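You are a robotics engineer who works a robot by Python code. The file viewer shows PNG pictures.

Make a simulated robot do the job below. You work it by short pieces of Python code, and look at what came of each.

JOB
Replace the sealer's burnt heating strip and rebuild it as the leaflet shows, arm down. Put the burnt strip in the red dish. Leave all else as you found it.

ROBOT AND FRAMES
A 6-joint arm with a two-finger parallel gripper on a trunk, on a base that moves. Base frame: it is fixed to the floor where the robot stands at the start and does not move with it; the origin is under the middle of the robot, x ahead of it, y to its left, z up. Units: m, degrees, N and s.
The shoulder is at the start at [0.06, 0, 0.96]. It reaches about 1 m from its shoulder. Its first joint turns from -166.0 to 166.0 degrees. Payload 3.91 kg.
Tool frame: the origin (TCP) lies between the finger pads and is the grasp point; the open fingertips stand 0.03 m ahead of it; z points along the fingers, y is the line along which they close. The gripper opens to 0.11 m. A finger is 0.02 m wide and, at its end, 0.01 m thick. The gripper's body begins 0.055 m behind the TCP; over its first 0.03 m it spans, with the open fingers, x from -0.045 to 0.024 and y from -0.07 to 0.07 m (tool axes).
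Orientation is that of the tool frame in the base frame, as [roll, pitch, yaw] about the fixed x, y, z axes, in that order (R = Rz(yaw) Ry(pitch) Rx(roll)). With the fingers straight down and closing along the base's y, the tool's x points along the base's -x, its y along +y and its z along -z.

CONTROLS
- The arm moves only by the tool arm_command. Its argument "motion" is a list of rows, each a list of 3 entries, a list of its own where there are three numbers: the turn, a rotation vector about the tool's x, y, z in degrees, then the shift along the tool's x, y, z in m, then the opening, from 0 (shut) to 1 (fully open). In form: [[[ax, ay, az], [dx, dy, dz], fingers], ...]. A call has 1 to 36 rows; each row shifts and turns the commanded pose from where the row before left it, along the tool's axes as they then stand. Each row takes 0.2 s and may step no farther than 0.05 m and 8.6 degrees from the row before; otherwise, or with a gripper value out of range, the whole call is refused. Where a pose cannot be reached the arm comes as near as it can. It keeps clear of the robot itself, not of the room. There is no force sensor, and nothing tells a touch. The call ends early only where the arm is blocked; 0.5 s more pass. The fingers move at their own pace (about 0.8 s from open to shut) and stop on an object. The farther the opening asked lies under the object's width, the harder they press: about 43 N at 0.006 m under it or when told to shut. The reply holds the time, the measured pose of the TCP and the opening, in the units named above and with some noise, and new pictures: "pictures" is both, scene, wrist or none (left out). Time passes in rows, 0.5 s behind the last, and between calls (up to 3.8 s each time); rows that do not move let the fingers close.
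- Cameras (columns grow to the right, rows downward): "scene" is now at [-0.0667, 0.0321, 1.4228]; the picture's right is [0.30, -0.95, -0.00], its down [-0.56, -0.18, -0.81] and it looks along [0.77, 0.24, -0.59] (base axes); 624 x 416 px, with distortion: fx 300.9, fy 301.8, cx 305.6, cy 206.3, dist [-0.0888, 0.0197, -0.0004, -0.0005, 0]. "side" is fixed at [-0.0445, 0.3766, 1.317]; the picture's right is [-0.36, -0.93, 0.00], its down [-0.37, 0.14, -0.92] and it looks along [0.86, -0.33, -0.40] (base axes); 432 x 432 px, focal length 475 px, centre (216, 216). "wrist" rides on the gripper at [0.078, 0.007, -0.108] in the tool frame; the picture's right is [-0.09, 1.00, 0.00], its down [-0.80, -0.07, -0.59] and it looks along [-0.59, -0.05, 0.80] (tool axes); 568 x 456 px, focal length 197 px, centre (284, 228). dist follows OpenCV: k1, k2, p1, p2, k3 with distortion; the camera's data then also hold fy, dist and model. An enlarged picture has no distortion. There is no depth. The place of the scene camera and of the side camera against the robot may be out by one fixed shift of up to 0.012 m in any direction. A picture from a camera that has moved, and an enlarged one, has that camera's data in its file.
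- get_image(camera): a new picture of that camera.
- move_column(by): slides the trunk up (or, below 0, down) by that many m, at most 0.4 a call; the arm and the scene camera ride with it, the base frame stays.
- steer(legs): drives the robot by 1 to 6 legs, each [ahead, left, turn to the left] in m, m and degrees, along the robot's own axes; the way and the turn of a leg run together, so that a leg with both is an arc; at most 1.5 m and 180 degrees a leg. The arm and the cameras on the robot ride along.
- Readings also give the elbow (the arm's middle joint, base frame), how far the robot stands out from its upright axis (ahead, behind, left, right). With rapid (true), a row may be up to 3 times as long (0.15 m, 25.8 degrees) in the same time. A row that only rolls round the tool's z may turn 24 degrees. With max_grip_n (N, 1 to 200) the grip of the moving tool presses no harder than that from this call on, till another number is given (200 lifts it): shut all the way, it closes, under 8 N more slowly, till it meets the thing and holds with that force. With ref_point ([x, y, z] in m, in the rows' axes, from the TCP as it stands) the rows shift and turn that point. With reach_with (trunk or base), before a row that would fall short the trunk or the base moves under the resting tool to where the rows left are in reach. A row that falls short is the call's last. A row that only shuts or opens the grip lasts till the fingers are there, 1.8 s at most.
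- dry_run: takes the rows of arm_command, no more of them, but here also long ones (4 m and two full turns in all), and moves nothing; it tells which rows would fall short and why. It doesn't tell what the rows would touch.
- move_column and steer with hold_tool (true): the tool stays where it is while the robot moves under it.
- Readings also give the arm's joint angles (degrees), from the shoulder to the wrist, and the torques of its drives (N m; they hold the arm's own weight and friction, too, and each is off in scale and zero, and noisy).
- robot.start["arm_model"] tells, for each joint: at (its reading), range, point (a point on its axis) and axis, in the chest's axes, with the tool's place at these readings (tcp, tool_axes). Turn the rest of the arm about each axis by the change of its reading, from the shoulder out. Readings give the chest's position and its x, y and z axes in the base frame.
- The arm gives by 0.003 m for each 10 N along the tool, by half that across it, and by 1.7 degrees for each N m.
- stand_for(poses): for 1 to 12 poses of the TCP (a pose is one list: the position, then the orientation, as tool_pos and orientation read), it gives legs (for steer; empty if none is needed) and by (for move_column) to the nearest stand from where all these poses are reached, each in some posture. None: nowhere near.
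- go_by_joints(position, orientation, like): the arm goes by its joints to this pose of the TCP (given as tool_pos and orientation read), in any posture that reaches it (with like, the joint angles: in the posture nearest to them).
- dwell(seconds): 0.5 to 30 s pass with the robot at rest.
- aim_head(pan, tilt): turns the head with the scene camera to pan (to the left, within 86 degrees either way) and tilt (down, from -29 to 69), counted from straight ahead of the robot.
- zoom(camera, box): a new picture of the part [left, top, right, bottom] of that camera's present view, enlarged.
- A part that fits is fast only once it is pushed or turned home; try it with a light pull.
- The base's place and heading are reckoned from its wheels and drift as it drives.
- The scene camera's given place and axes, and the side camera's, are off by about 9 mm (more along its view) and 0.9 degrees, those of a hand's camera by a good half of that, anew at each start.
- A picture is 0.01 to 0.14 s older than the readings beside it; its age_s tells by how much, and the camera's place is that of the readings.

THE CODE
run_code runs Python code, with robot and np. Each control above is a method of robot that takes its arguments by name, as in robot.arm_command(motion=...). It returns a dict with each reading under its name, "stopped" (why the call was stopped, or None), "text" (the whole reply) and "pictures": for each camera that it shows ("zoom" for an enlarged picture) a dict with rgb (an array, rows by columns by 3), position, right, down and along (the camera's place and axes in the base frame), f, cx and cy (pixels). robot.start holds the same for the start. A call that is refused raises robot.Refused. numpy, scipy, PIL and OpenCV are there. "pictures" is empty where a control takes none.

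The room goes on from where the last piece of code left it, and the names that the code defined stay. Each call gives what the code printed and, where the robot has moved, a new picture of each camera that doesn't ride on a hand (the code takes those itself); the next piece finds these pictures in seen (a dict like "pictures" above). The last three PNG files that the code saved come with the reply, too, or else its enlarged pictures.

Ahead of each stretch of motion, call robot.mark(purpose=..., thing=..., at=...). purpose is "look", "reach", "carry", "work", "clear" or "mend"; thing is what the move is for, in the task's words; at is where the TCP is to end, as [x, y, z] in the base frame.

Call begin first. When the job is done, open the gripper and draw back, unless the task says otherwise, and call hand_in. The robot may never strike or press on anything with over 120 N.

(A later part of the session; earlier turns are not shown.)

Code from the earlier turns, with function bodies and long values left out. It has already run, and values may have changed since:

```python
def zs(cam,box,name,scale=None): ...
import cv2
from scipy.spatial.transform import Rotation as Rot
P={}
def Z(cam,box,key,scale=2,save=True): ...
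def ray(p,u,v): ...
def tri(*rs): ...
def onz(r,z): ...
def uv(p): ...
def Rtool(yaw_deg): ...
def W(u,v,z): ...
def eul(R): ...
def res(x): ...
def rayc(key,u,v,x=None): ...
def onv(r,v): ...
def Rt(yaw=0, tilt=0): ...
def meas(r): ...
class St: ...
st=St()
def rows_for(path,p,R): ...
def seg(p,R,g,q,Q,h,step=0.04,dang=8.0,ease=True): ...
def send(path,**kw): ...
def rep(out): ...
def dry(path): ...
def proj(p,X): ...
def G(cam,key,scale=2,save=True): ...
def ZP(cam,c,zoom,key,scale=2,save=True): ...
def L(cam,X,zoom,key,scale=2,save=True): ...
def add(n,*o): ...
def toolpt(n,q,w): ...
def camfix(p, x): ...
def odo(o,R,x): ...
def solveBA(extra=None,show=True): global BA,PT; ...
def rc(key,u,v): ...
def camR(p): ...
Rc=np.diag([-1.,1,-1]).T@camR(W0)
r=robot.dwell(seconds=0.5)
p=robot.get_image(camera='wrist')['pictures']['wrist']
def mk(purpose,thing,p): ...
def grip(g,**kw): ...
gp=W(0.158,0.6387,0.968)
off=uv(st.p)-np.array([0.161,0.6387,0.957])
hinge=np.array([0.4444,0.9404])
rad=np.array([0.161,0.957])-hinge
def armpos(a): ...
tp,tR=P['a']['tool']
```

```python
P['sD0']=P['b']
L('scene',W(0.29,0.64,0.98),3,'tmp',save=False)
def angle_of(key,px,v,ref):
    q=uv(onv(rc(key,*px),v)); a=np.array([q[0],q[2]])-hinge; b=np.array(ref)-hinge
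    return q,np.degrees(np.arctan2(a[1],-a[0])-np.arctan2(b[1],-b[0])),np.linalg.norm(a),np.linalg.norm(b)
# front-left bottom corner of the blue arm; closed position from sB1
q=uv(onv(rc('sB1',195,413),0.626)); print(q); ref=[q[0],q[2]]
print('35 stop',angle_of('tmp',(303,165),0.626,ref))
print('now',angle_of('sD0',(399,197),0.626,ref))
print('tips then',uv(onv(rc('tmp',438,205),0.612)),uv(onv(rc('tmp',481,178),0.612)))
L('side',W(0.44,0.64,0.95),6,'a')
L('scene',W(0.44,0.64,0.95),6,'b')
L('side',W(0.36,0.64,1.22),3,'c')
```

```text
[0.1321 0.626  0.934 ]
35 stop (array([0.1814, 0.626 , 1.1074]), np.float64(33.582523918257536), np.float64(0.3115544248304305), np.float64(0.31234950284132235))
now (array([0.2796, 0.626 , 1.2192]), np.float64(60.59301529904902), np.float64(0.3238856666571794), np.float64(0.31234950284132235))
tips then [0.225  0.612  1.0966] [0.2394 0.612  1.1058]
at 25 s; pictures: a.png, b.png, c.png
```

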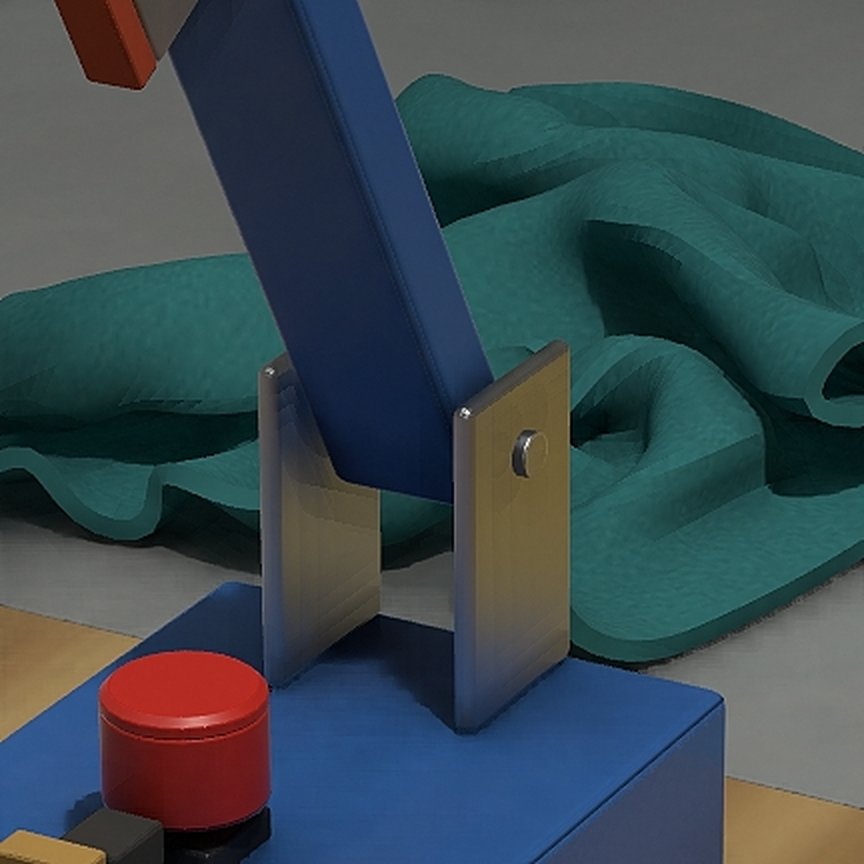

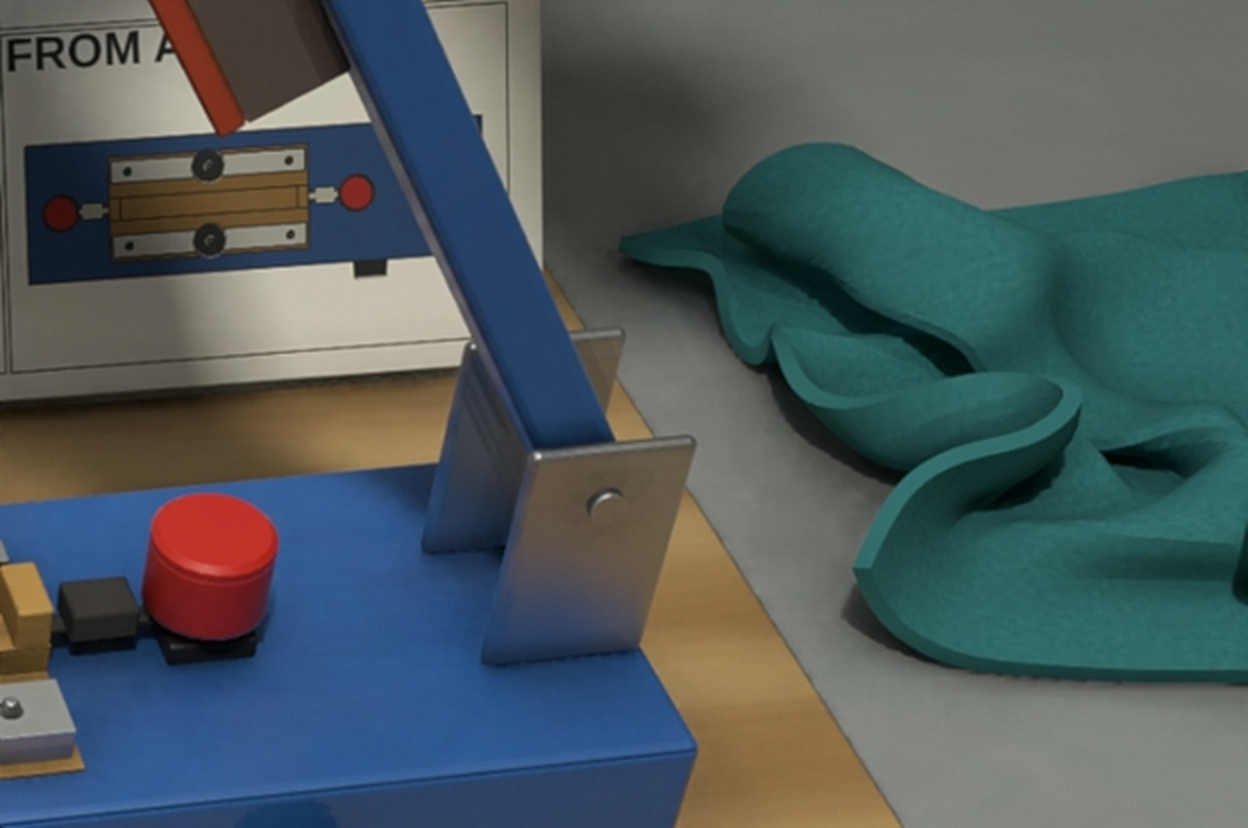

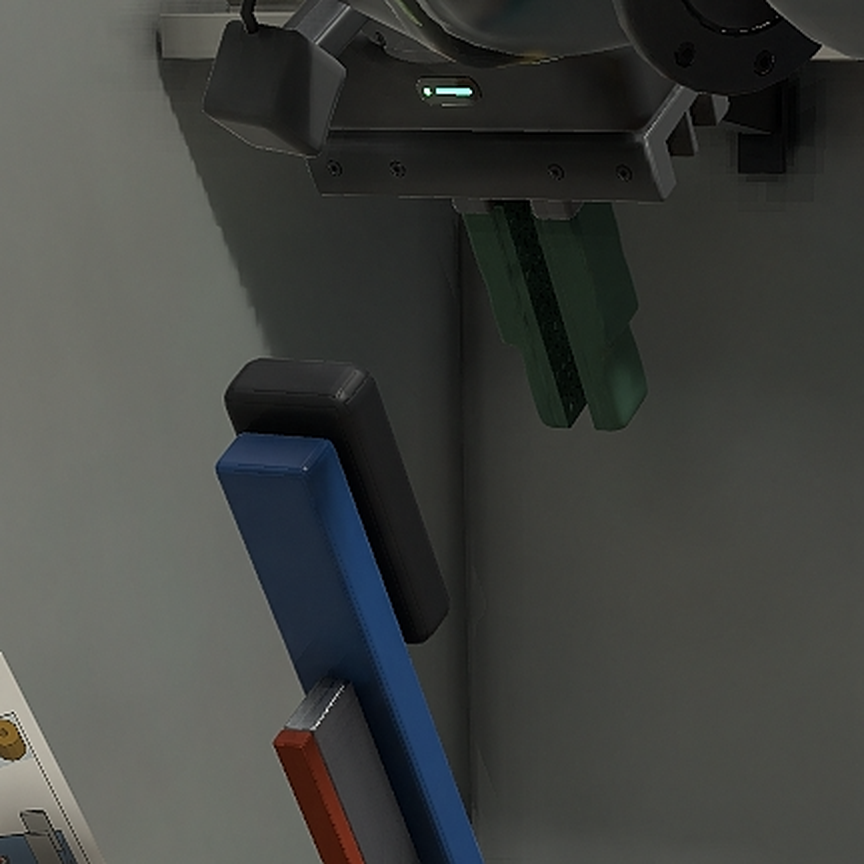

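```python
L('side',W(0.36,0.64,1.22),3,'dD1',save=False)
# present angle of the arm from two cameras
x,e=tri(rc('sD0',417,203),rc('dD1',310,473)); q=uv(x); print(q,e)
a_=np.array([q[0],q[2]])-hinge; b_=np.array(ref)-hinge
a0=np.degrees(np.arctan2(a_[1],-a_[0])-np.arctan2(b_[1],-b_[0])); print(a0,np.linalg.norm(a_))
def hcen(a):
    a=np.radians(a); c,s=np.cos(a),np.sin(a)
    q=hinge+np.array([c*rad[0]+s*rad[1],-s*rad[0]+c*rad[1]]); return W(q[0],0.639,q[1])
bias=W(0.002,0,0.0015)
def armpose(a,tilt0=55):
    R=Rt(0,tilt0-(a-a0)); return hcen(a)-R[:,2]*0.004+bias,R
g0,R0=armpose(a0); print(uv(g0))
path=seg(st.p,st.R,0.3,W(0.42,0.639,1.245),Rt(0,33),0.62)+[(W(0.41,0.639,1.247),Rt(0,35),0.62)]
path+=seg(*path[-1],W(0.345,0.639,1.245),Rt(0,45),0.62,step=0.025); path+=seg(*path[-1],W(0.312,0.639,1.217),Rt(0,53),0.6,step=0.025); path+=seg(*path[-1],g0,R0,0.55,step=0.012)
dry(path+[armpose(a)+(0,) for a in (70,80,90,100,105,110)])
```

```text
[0.2896 0.6272 1.2127] [0.0026, 0.0026]
61.557380301212014 0.3132731716649928
[0.3227 0.639  1.2013]
would fall short: row 15 (row 15: joint 5 at its end (1 is at the shoulder); short by 0.009 m and 2.0 degrees; the last pose is in reach with the trunk moved by 0.15 m; with reach_with the robot looks for a place from which the rows are in reach)
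at 25 s; pictures: scene, side, 085_zoom.png
```

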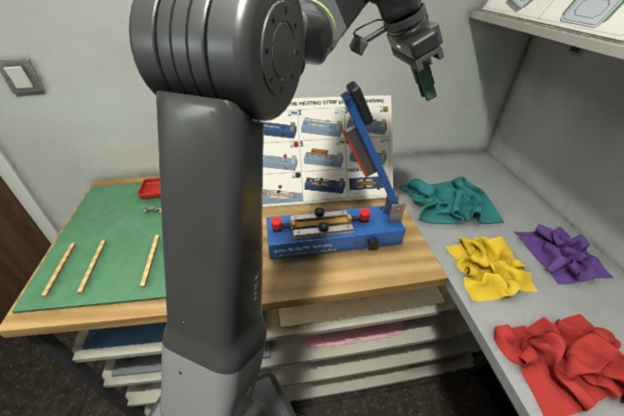

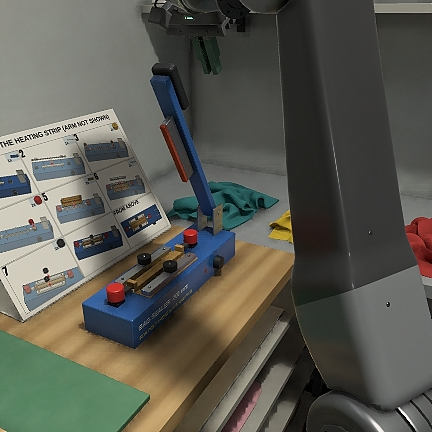

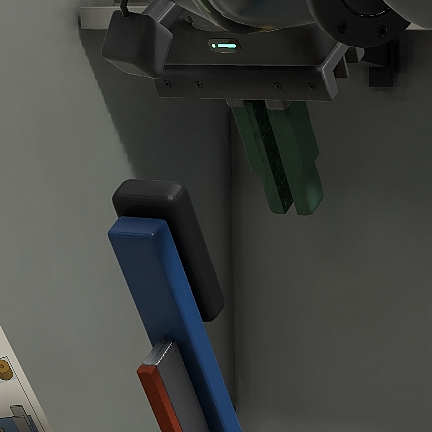

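```python
g0,R0=armpose(a0,58)
path=[(W(0.435,0.639,1.24),Rt(0,32),0.62),(W(0.41,0.639,1.247),Rt(0,35),0.62)]
path+=seg(*path[-1],W(0.345,0.639,1.245),Rt(0,46),0.62,step=0.025); path+=seg(*path[-1],W(0.312,0.639,1.217),Rt(0,55),0.6,step=0.025); path+=seg(*path[-1],g0,R0,0.55,step=0.012)
mk('mend',"the sealer's arm",g0)
send(path)
grip(0.0,max_grip_n=13)
ZP('wrist',(284,200),3,'a')
mk('work',"the sealer's arm",armpose(103,58)[0])
send([armpose(a,58)+(0,) for a in (a0+1.5,a0+4,a0+8,a0+12,a0+16,80)])
ZP('wrist',(284,200),3,'b')
L('scene',W(0.40,0.64,1.08),2,'c')
```

```text
t 27.7 uvz [0.3218 0.6407 1.1998] err mm [-0.8  1.7 -1.3] deg [-0.    0.3   0.11] w 0.0625 tq [-0.8, -14.78, 0.95, -9.49, -1.62, 0.13, -0.05] chest 0.9609
t 30.1 uvz [0.3222 0.6399 1.2001] err mm [-0.5  0.9 -1. ] deg [-0.05 -0.    0.13] w 0.04 tq [0.21, -12.71, 0.96, -9.82, -1.48, -0.52, 0.06] chest 0.9597
t 31.7 uvz [0.4101 0.6392 1.2254] err mm [-0.9  0.2 -1.6] deg [0.08 0.36 0.17] w 0.0401 tq [0.73, -16.23, 0.98, -10.06, -2.05, -0.83, 0.04] chest 0.9597
at 32 s; pictures: scene, side, a.png, b.png, c.png
```

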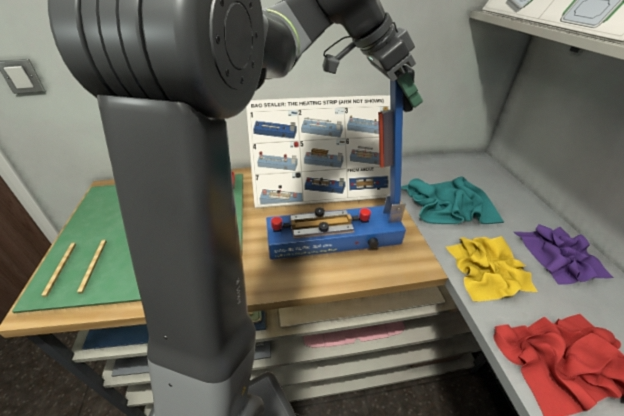

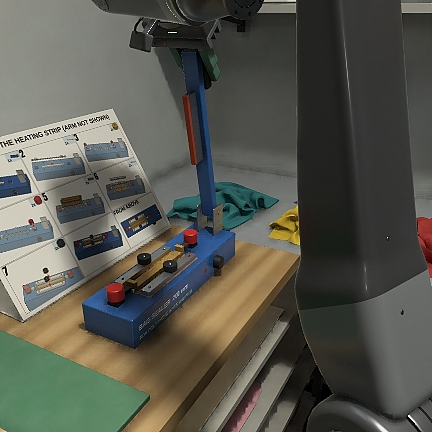

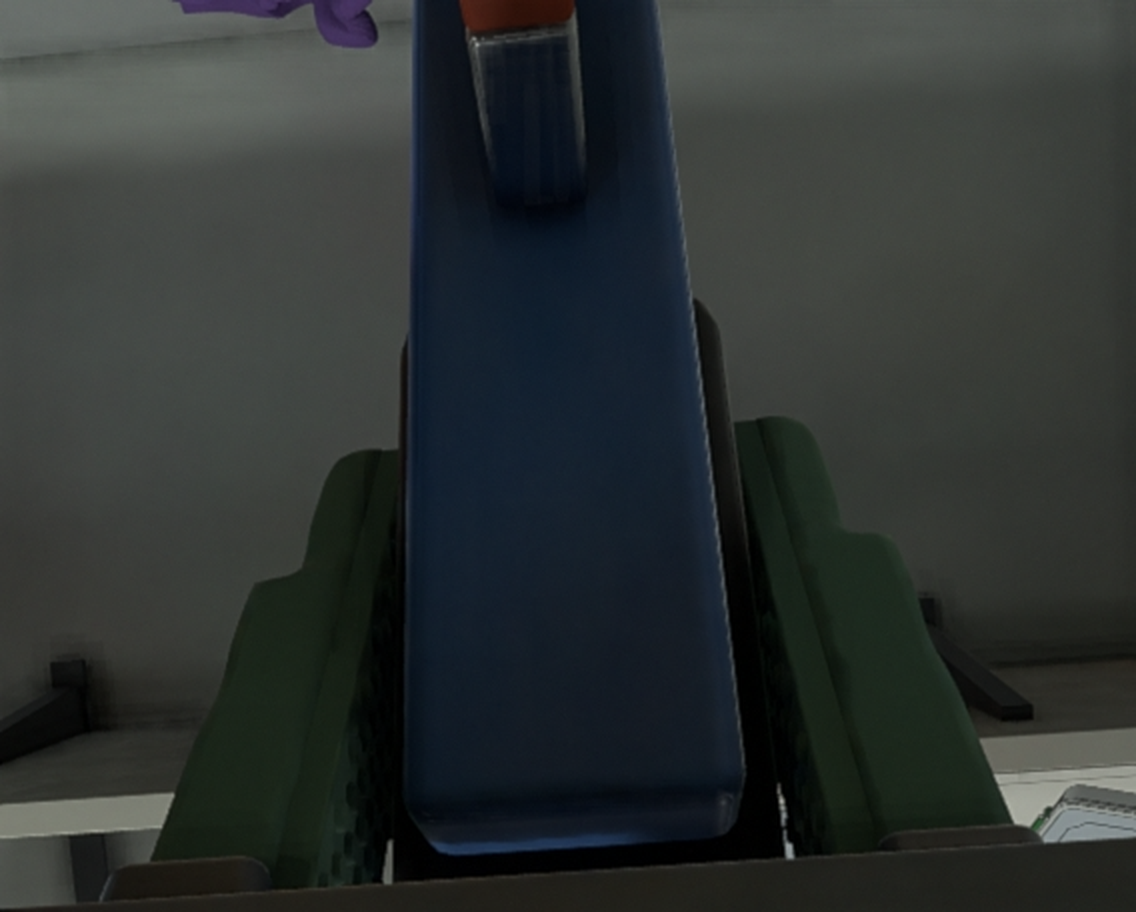

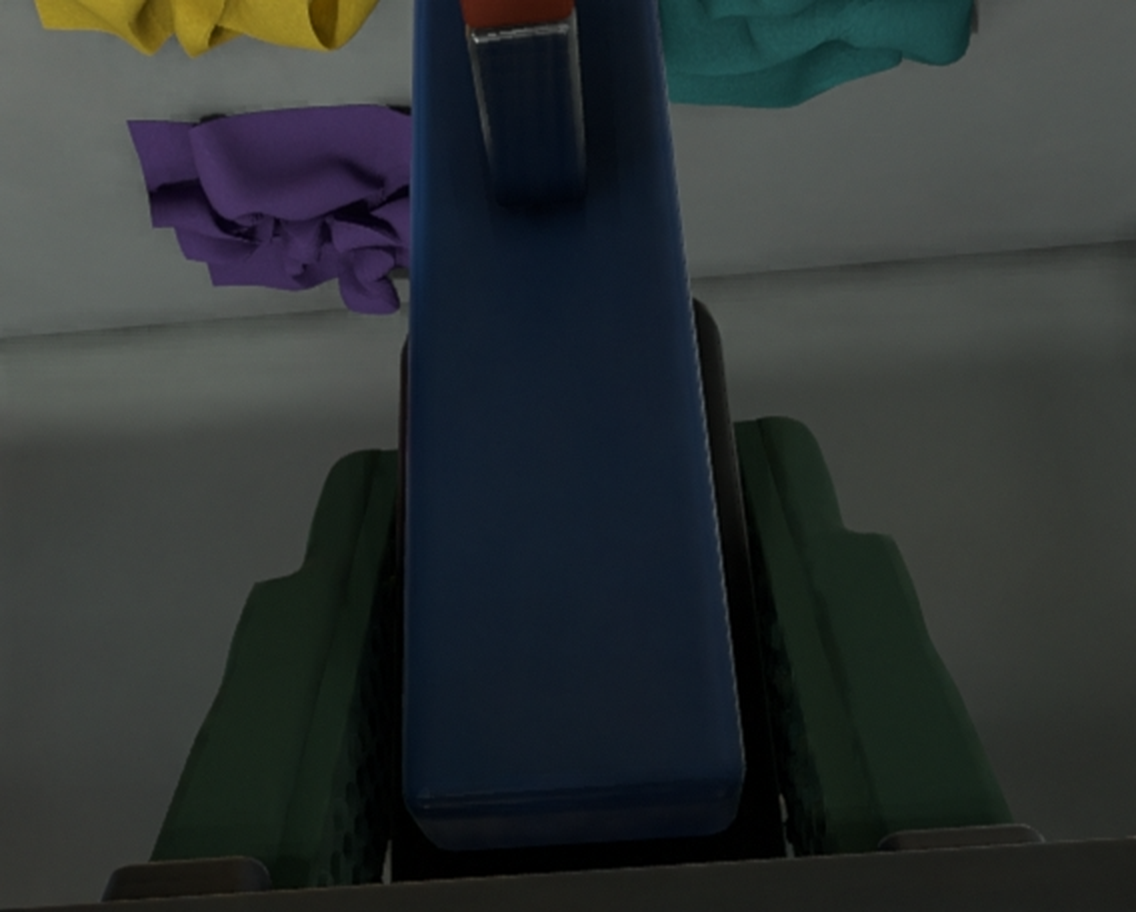

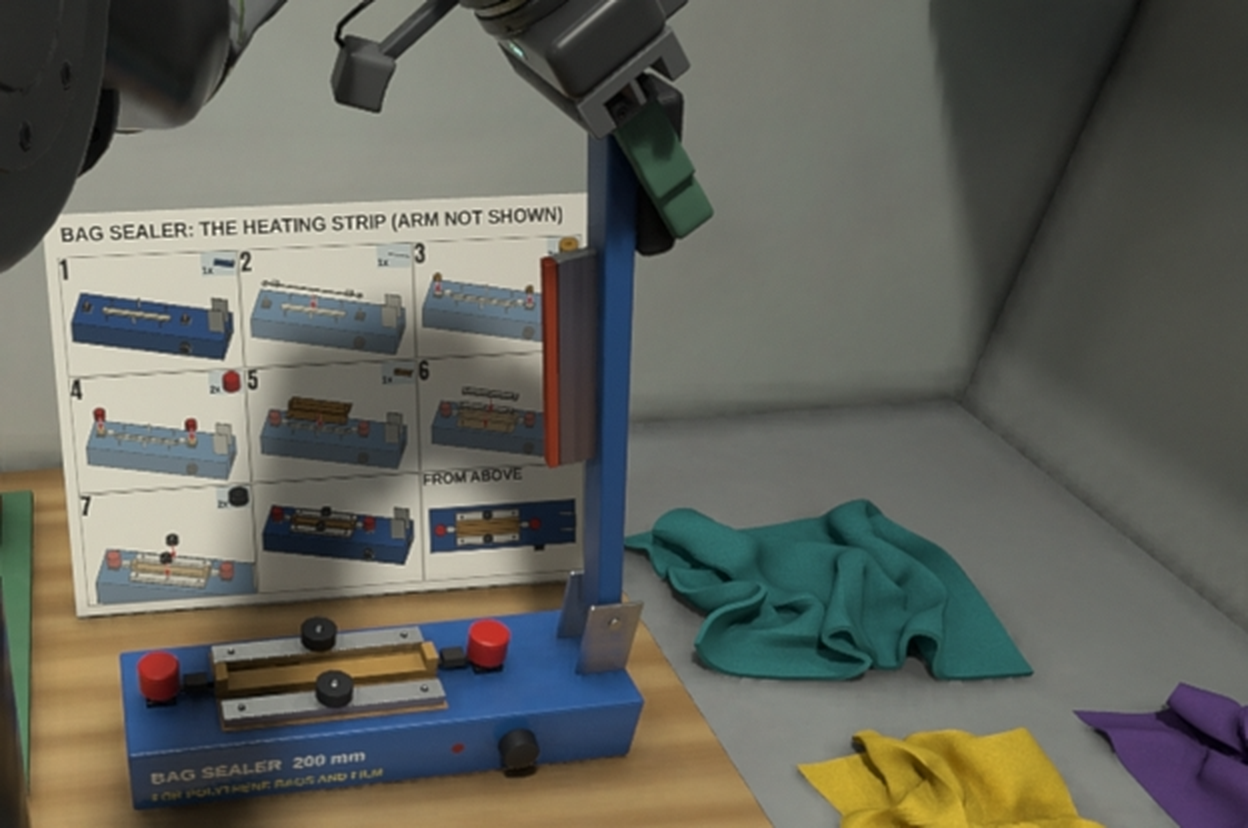

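```python
def gray(p): return cv2.cvtColor(p['rgb'],cv2.COLOR_RGB2GRAY).astype(np.float32)
refimg=P['b']['rgb'].astype(np.float32)
def slip():
    p=ZP('wrist',(284,200),3,'a'); im=p['rgb'].astype(np.float32)
    t=refimg[0:30,236:284]
    redrow=lambda I:(np.sum((I[0:80,245:275,0]>1.5*I[0:80,245:275,2]+10))/30.)
    return redrow(im)-redrow(refimg),redrow(im)
cur=80
for nxt in ([83,87,91,95],[97.5,100],[102,104],[106,108]):
    send([armpose(a,58)+(0,) for a in nxt]); cur=nxt[-1]
    s_=slip(); print(cur,s_)
    if abs(s_[0])>2.5 or st.last['stopped']: break
L('scene',W(0.42,0.64,1.08),2,'c')
```

```text
t 32.8 uvz [0.485  0.6394 1.2263] err mm [-1.   0.4 -0.1] deg [-0.    0.26  0.01] w 0.0402 tq [-1.81, -17.45, 0.99, -8.52, -0.14, -0.96, 0.04] chest 0.9601
95 (np.float64(0.33333333333333215), np.float64(12.6))
t 33.6 uvz [0.5088 0.639  1.2205] err mm [-1.8  0.  -1.4] deg [-0.    0.16  0.01] w 0.0398 tq [0.38, -21.03, 1.04, -9.3, -1.12, -0.65, -0.05] chest 0.9601
100 (np.float64(0.29999999999999893), np.float64(12.566666666666666))
t 34.4 uvz [0.5286 0.6401 1.2155] err mm [-1.4  1.1 -1.2] deg [ 0.    0.46 -0.09] w 0.0398 tq [0.01, -22.4, 0.96, -8.27, -1.35, -0.36, -0.08] chest 0.9593
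104 (np.float64(0.0), np.float64(12.266666666666667))
t 35.1 uvz [0.5445 0.6413 1.2112] err mm [-4.5  2.3  1. ] deg [-0.1  -0.14  0.49] w 0.04 tq [3.33, -22.39, 0.98, -8.04, -2.12, -1.61, 0.2] chest 0.9602
108 (np.float64(-12.266666666666667), np.float64(0.0))
at 35 s; pictures: scene, side, a.png, c.png
```

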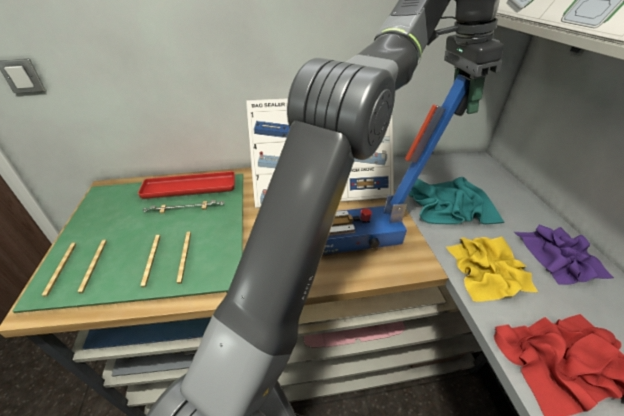

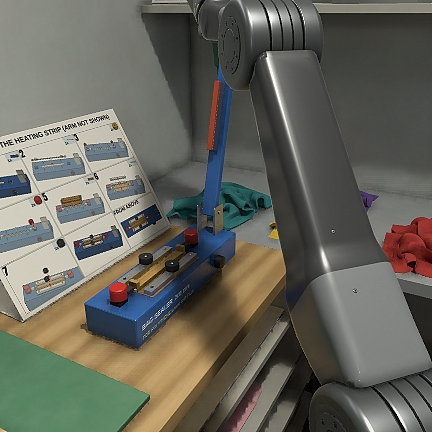

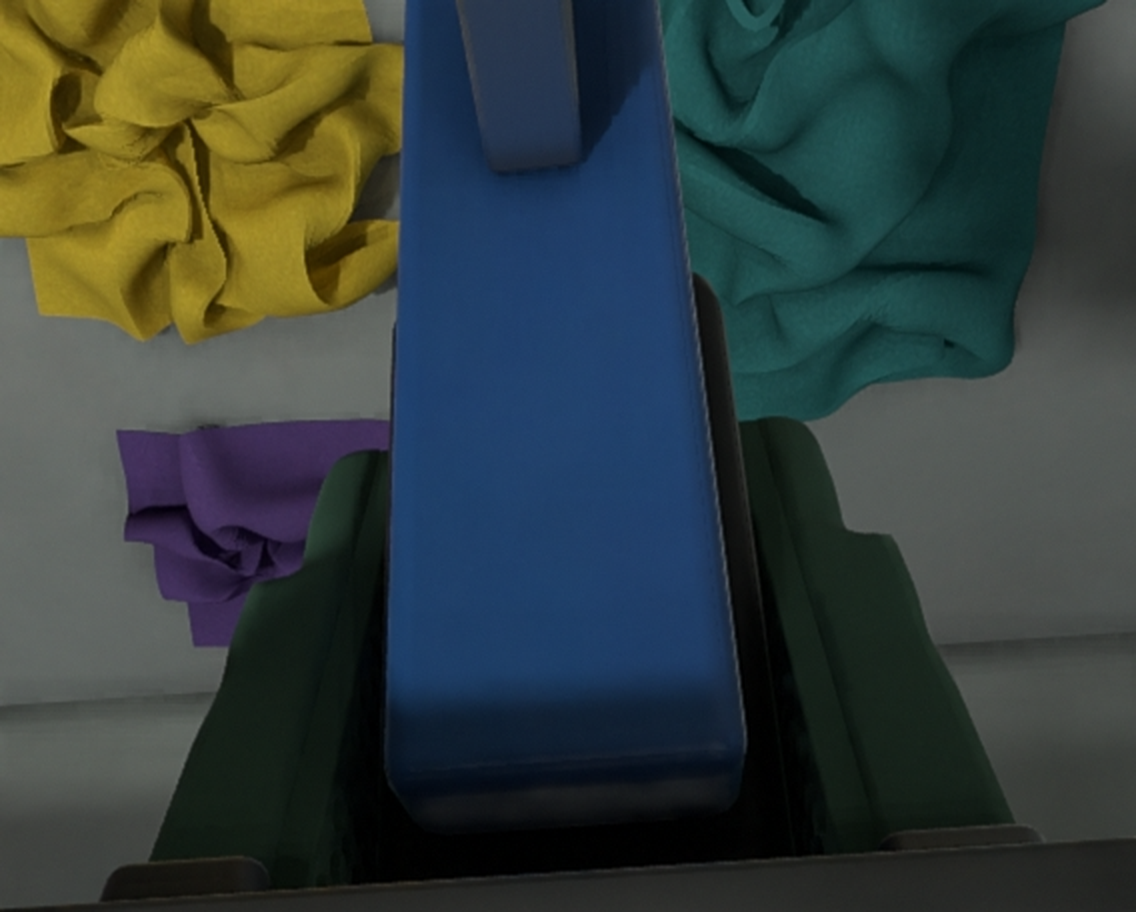

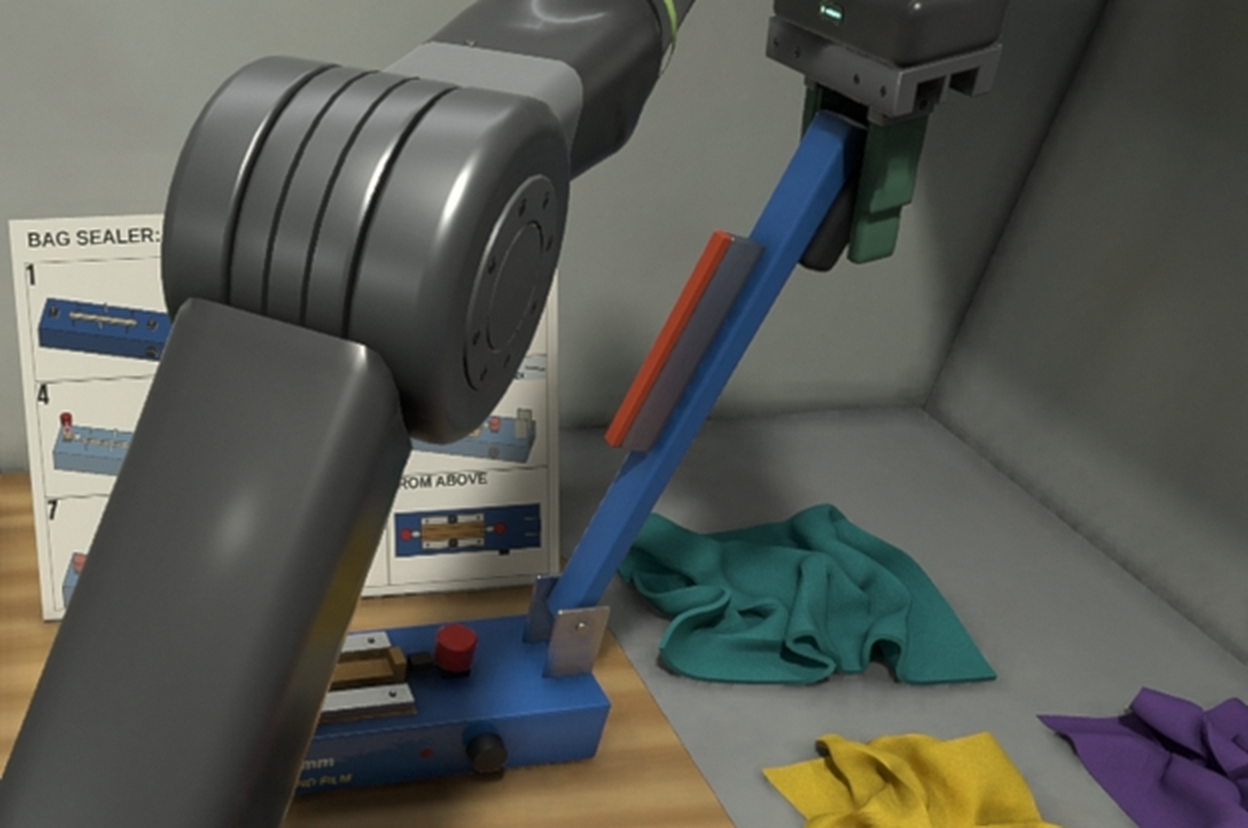

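```python
ZP('scene',(185,195),5,'sE1')
ZP('scene',(125,265),3.2,'sE2')
ZP('side',(150,290),3,'dE1')
```

```text
at 35 s; pictures: sE1.png, sE2.png, dE1.png
```

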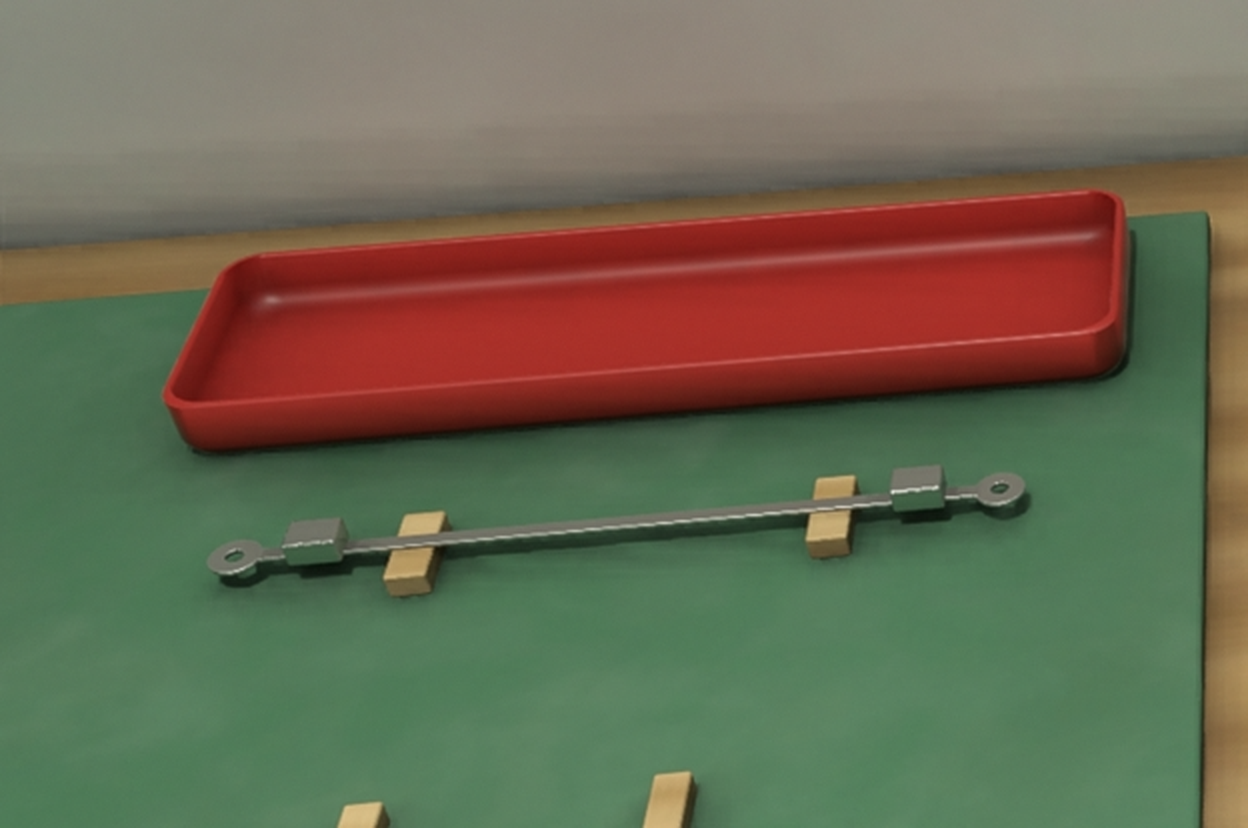

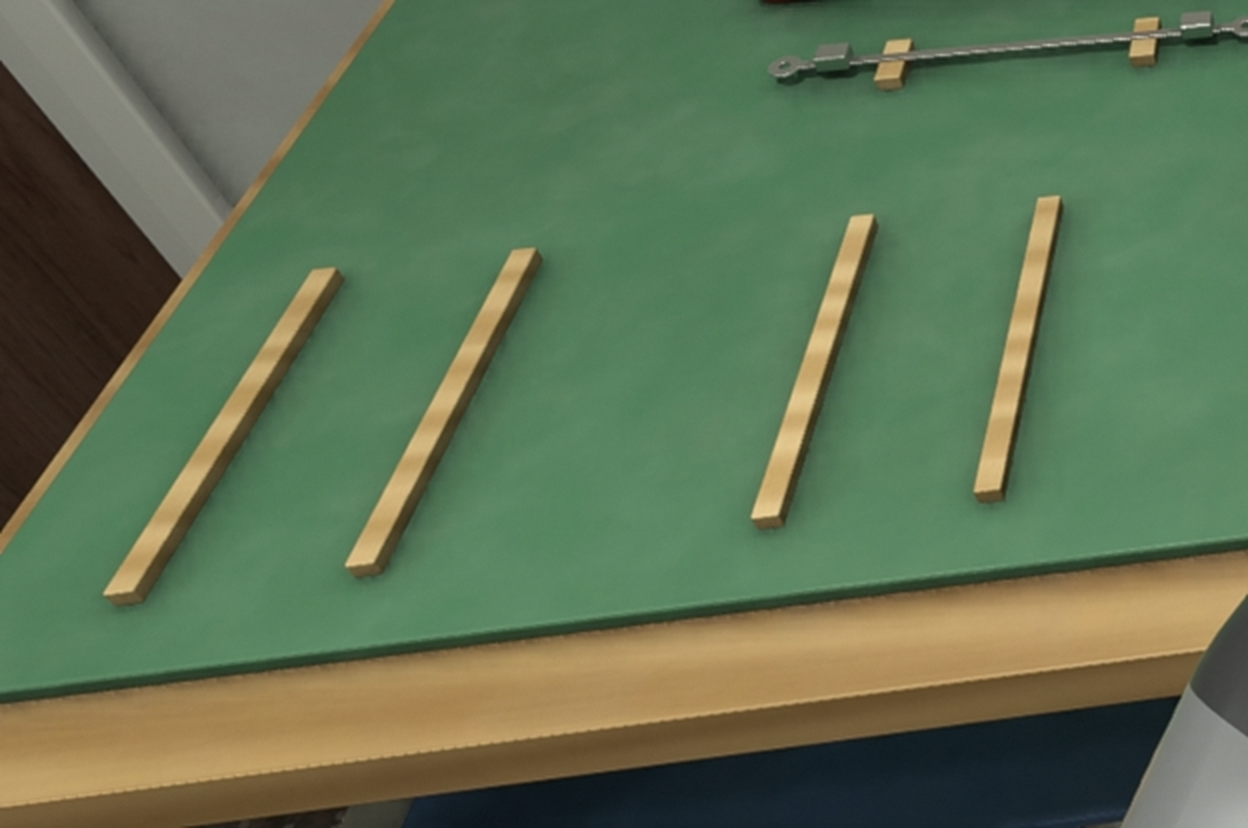

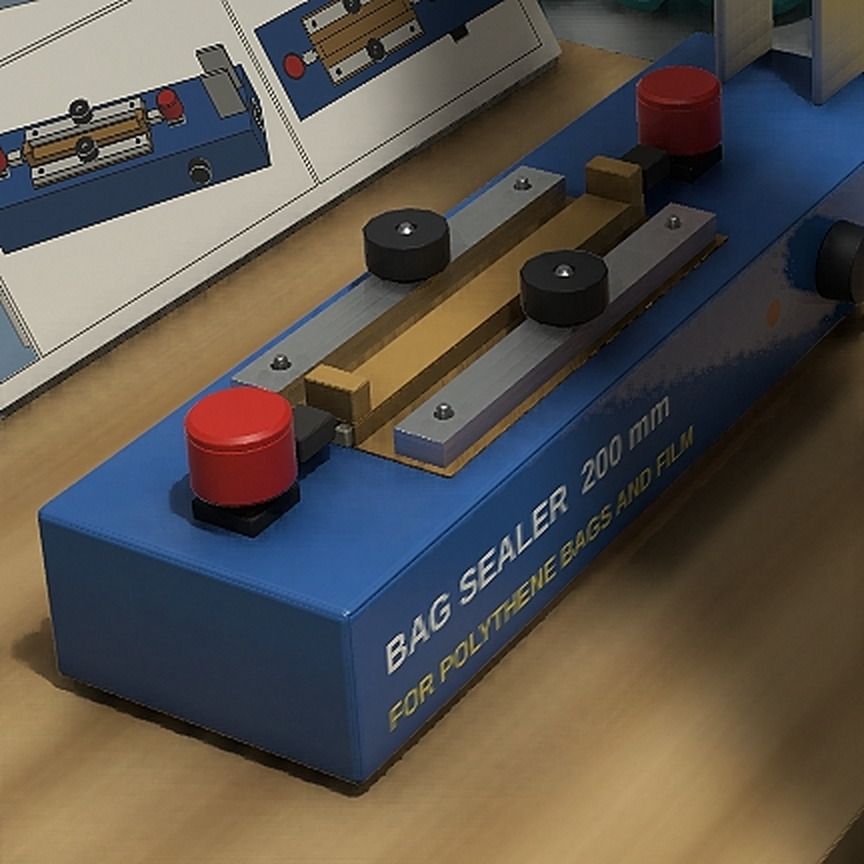

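```python
def show(key,d):
    for n,(u_,v_,z_) in d.items(): print(n,uv(onz(rc(key,u_,v_),z_)))
show('wC1',{'pinFL':(413,224,0.906),'pinBL':(713,188,0.906),'pinFR':(517,790,0.906),'pinBR':(715,771,0.906),'knobF':(474,603,0.9184),'knobB':(719,576,0.9184),
'covFL':(335,99,.8962),'covBL':(774,43,.8962),'ridgeF0':(505,77,.8962),'ridgeB0':(600,65,.8962),
'barF_FL':(352,134,.9039),'barF_BL':(444,123,.9039),'barB_FL':(666,95,.9039),'barB_BL':(761,83,.9039),'barF_FR':(495,826,.9039),'barF_BR':(551,822,.9039),'barB_FR':(686,808,.9039),'barB_BR':(744,804,.9039),
'knobF_f':(420,596,.917),'knobF_b':(530,596,.917),'tabL_FL':(509,125,.914),'tabL_BL':(603,113,.914),'tabL_FR':(514,183,.914),'tabL_BR':(607,172,.914),'tabR_FR':(591,844,.914),'tabR_BR':(650,841,.914)})
# heights from the side view: verticals above known foot points
def height(key,foot,top,zf):
    f=onz(rc(key,*foot),zf); o,d=rc(key,*top)
    t=((f-o)[:2]@d[:2])/(d[:2]@d[:2]); return uv(f),(o+t*d)[2]
print('ridge',height('sd1',(609,588),(607,540),0.8962),'tab',height('sd1',(609,588),(603,497),0.8962))
print('bar',height('sd1',(755,622),(755,586),0.8962))
print('knob',height('sd2',(80,762),(80,705),0.9039))
Z('side',[120,255,180,315],'a',2)
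```

```text
pinFL [0.2026 0.6136 0.906 ]
pinBL [0.2028 0.6672 0.906 ]
pinFR [0.3213 0.6134 0.906 ]
pinBR [0.3216 0.6669 0.906 ]
knobF [0.2625 0.6131 0.9184]
knobB [0.2624 0.6671 0.9184]
covFL [0.1888 0.6031 0.8962]
covBL [0.189  0.6783 0.8962]
ridgeF0 [0.1888 0.6326 0.8962]
ridgeB0 [0.1889 0.6488 0.8962]
barF_FL [0.1907 0.6059 0.9039]
barF_BL [0.1908 0.6217 0.9039]
barB_FL [0.1909 0.6595 0.9039]
barB_BL [0.191  0.6755 0.9039]
barF_FR [0.334  0.6052 0.9039]
barF_BR [0.3345 0.621  0.9039]
barB_FR [0.3343 0.6589 0.9039]
barB_BR [0.3349 0.6751 0.9039]
knobF_f [0.2606 0.6014 0.917 ]
knobF_b [0.2632 0.6254 0.917 ]
tabL_FL [0.1886 0.6331 0.914 ]
tabL_BL [0.1887 0.6486 0.914 ]
tabL_FR [0.1958 0.6328 0.914 ]
tabL_BR [0.1959 0.6486 0.914 ]
tabR_FR [0.3344 0.6319 0.914 ]
tabR_BR [0.3353 0.6482 0.914 ]
ridge (array([0.187 , 0.6324, 0.8962]), np.float64(0.9049510236541258)) tab (array([0.187 , 0.6324, 0.8962]), np.float64(0.9127649706783836))
bar (array([0.19  , 0.6066, 0.8962]), np.float64(0.9027029287265874))
knob (array([0.257 , 0.6263, 0.9039]), np.float64(0.9147431092002577))
at 35 s; pictures: a.png
```

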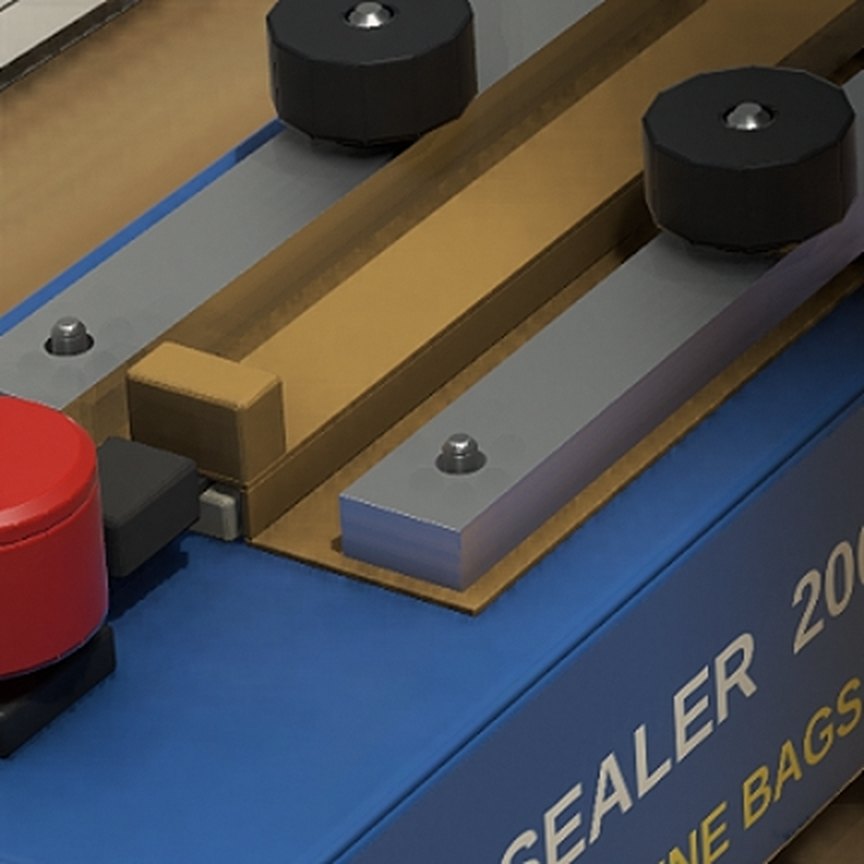

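```python
def smooth(wps,step=0.04,dang=7.5,r=0.03,end=(0.5,0.25)):
    # wps: list of (p,R,g); rounded corners; eases in and out
    pts=[(st.p,st.R,st.g)]+list(wps)
    dense=[pts[0]]
    def mix(a,b,t): return (a[0]+(b[0]-a[0])*t,a[1]@Rot.from_rotvec(Rot.from_matrix(a[1].T@b[1]).as_rotvec()*t).as_matrix(),a[2]+(b[2]-a[2])*t)
    cur=pts[0]
    for i in range(1,len(pts)):
        b=pts[i]
        if i<len(pts)-1:
            a,c=pts[i-1],pts[i+1]; la,lc=np.linalg.norm(b[0]-a[0]),np.linalg.norm(c[0]-b[0])
            ri=r[i-1] if hasattr(r,'__len__') else r
            A=mix(b,a,min(0.5,ri/max(la,1e-6))); C=mix(b,c,min(0.5,ri/max(lc,1e-6)))
            dense+=[mix(cur,A,t) for t in np.linspace(0,1,21)[1:]]
            dense+=[mix(mix(A,b,t),mix(b,C,t),t) for t in np.linspace(0,1,13)[1:]]; cur=C
        else: dense+=[mix(cur,b,t) for t in np.linspace(0,1,21)[1:]]
    ds=[max(np.linalg.norm(b[0]-a[0])/step,np.degrees(Rot.from_matrix(a[1].T@b[1]).magnitude())/dang,1e-6) for a,b in zip(dense,dense[1:])]
    S=np.r_[0,np.cumsum(ds)]; T=S[-1]
    n=1
    while True:
        wts=np.array([min(1,0.3*(k+1),0.25*(n-k)) for k in range(n)])
        if wts.sum()>=T: break
        n+=1
    ss=np.cumsum(wts)/wts.sum()*T; out=[]
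    for s in ss:
        j=min(np.searchsorted(S,s,side='right')-1,len(ds)-1); out.append(mix(dense[j],dense[j+1],min(1,(s-S[j])/ds[j])))
    out[-1]=pts[-1]
    return out
mk('clear',"the sealer's arm",armpose(106,58)[0])
send([armpose(106.8,58)+(0,),armpose(105.8,58)+(0,)])
grip(0.56)
R0=Rt(0,0)
hv=W(0.267,0.612,0.975)
mk('reach',"the front knob",hv)
send(smooth([(W(0.45,0.635,1.235),Rt(0,10),0.56),(W(0.33,0.62,1.16),Rt(0,4),0.45),(W(0.267,0.612,1.03),R0,0.36),(hv,R0,0.34)],r=0.04))
G('wrist','a')
L('scene',W(0.28,0.64,0.92),4,'sF1')
L('side',W(0.27,0.64,0.92),3.2,'dF1')
```

```text
t 36.1 uvz [0.5395 0.6401 1.2122] err mm [ 0.9  1.1 -1.8] deg [-0.1  -0.04  0.49] w 0.04 tq [0.46, -25.29, 0.98, -8.33, -1.54, 0.94, 0.29] chest 0.9589
t 36.8 uvz [0.5389 0.6397 1.2133] err mm [ 0.3  0.7 -0.7] deg [-0.1   0.06  0.19] w 0.0618 tq [-0.64, -24.91, 1.05, -9.72, -1.26, -0.11, 0.07] chest 0.9609
t 40.2 uvz [0.2652 0.6124 0.9728] err mm [-1.8  0.4 -2.2] deg [-0.2   0.2   0.01] w 0.0399 tq [-0.29, -16.91, 0.94, -8.3, -1.02, 0.05, 0.02] chest 0.9609
at 40 s; pictures: scene, side, a.png, sF1.png, dF1.png
```

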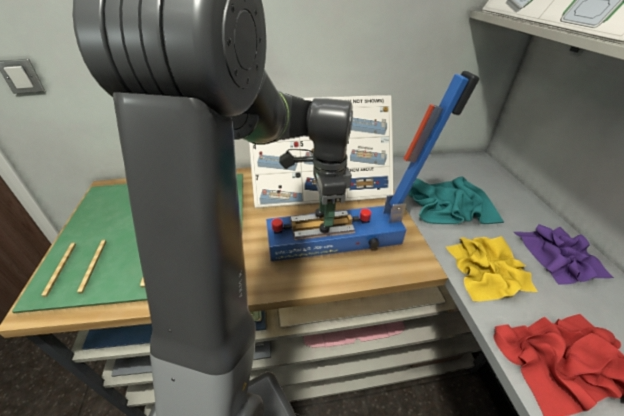

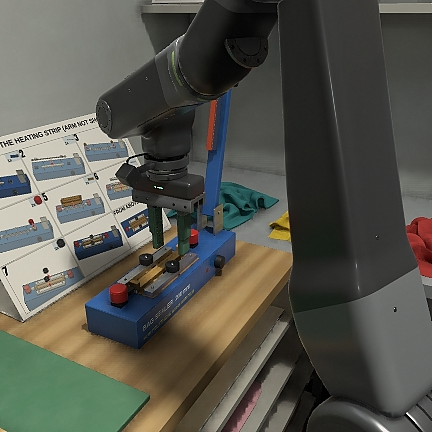

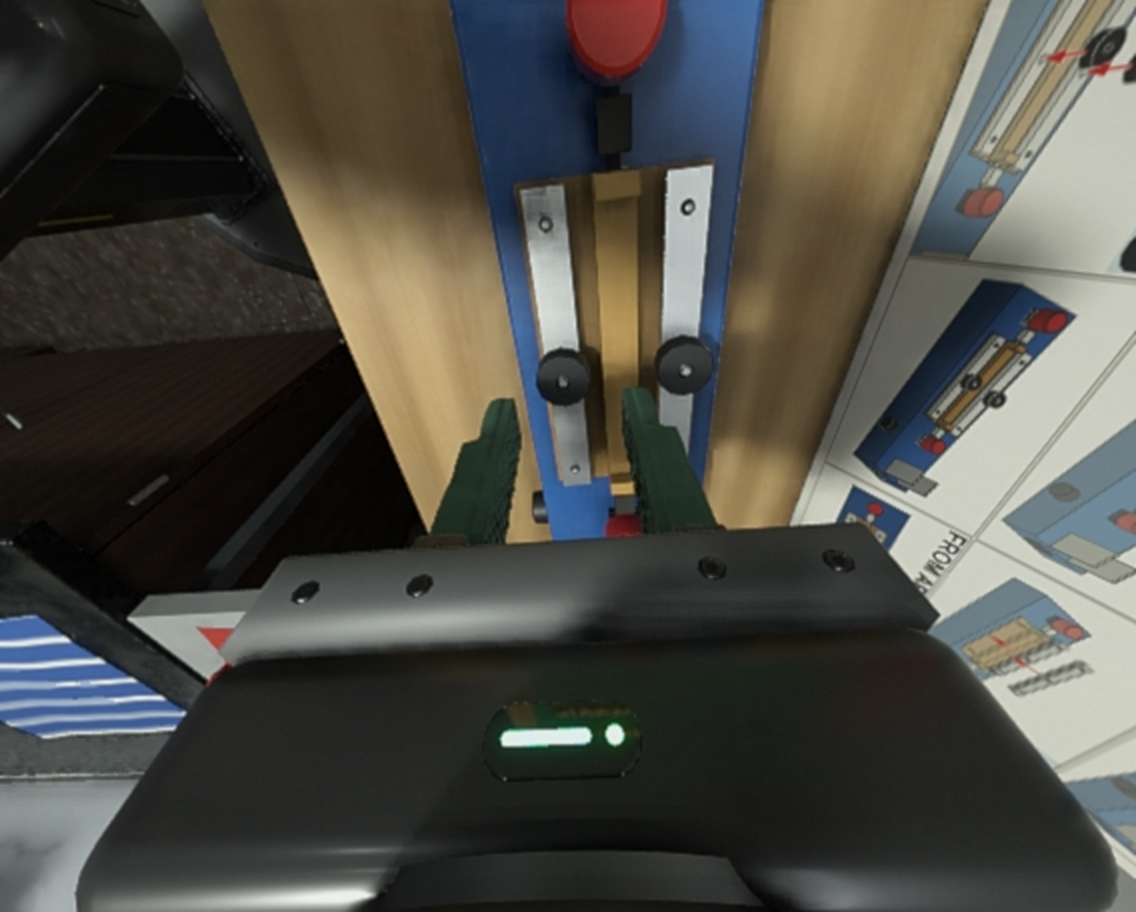

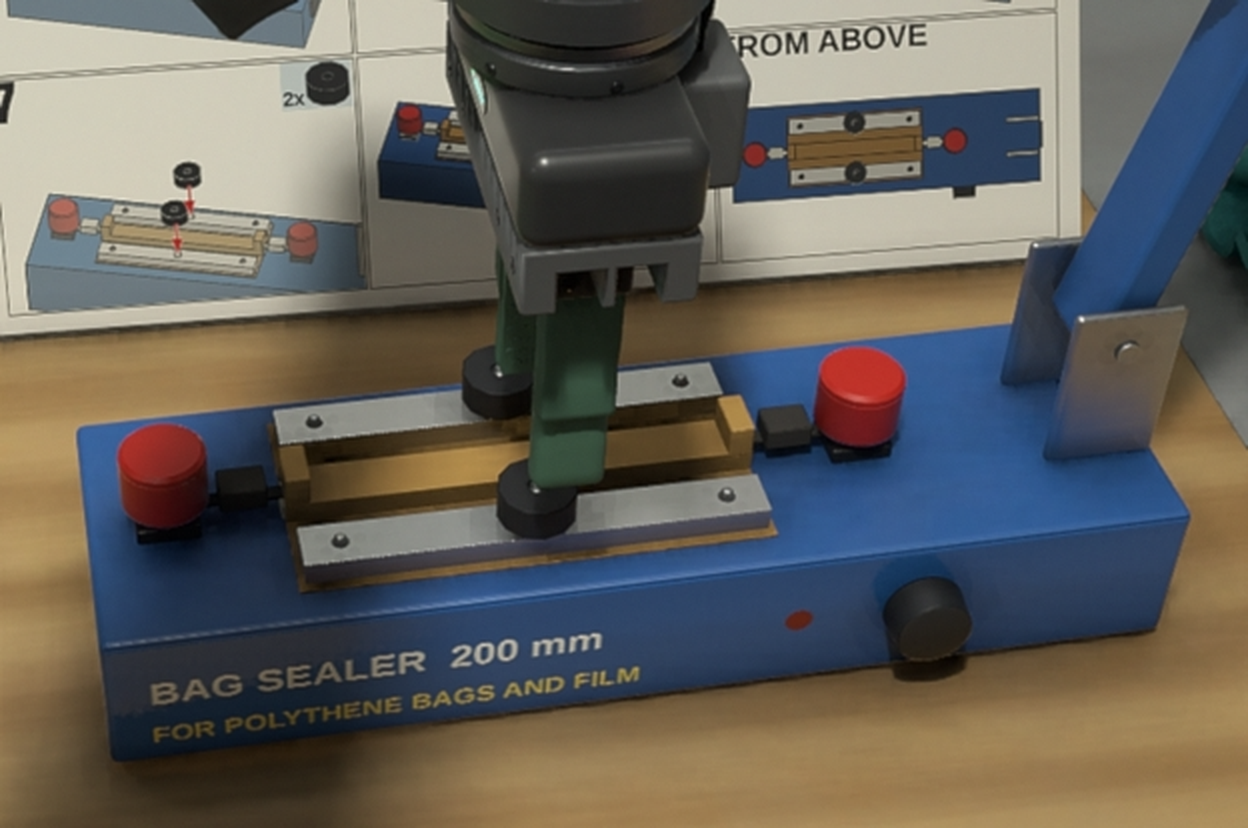

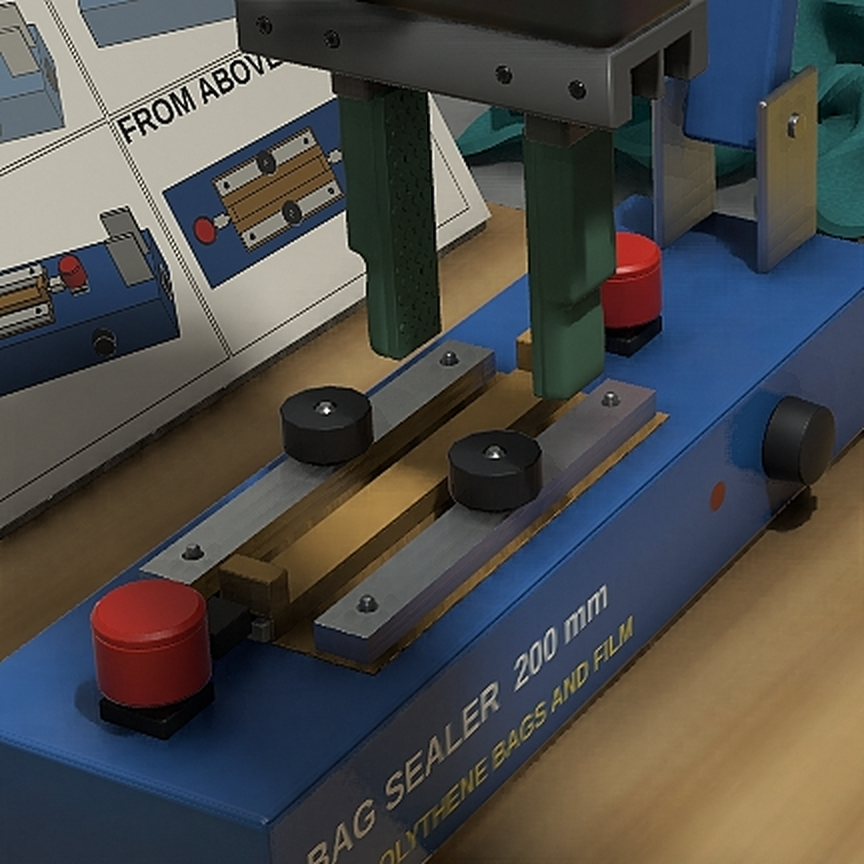

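```python
ZP('wrist',(305,120),4,'wF1')
ZP('wrist',(300,210),4,'wF2')
L('side',W(0.267,0.62,0.95),6,'dF2')
```

```text
at 40 s; pictures: wF1.png, wF2.png, dF2.png
```

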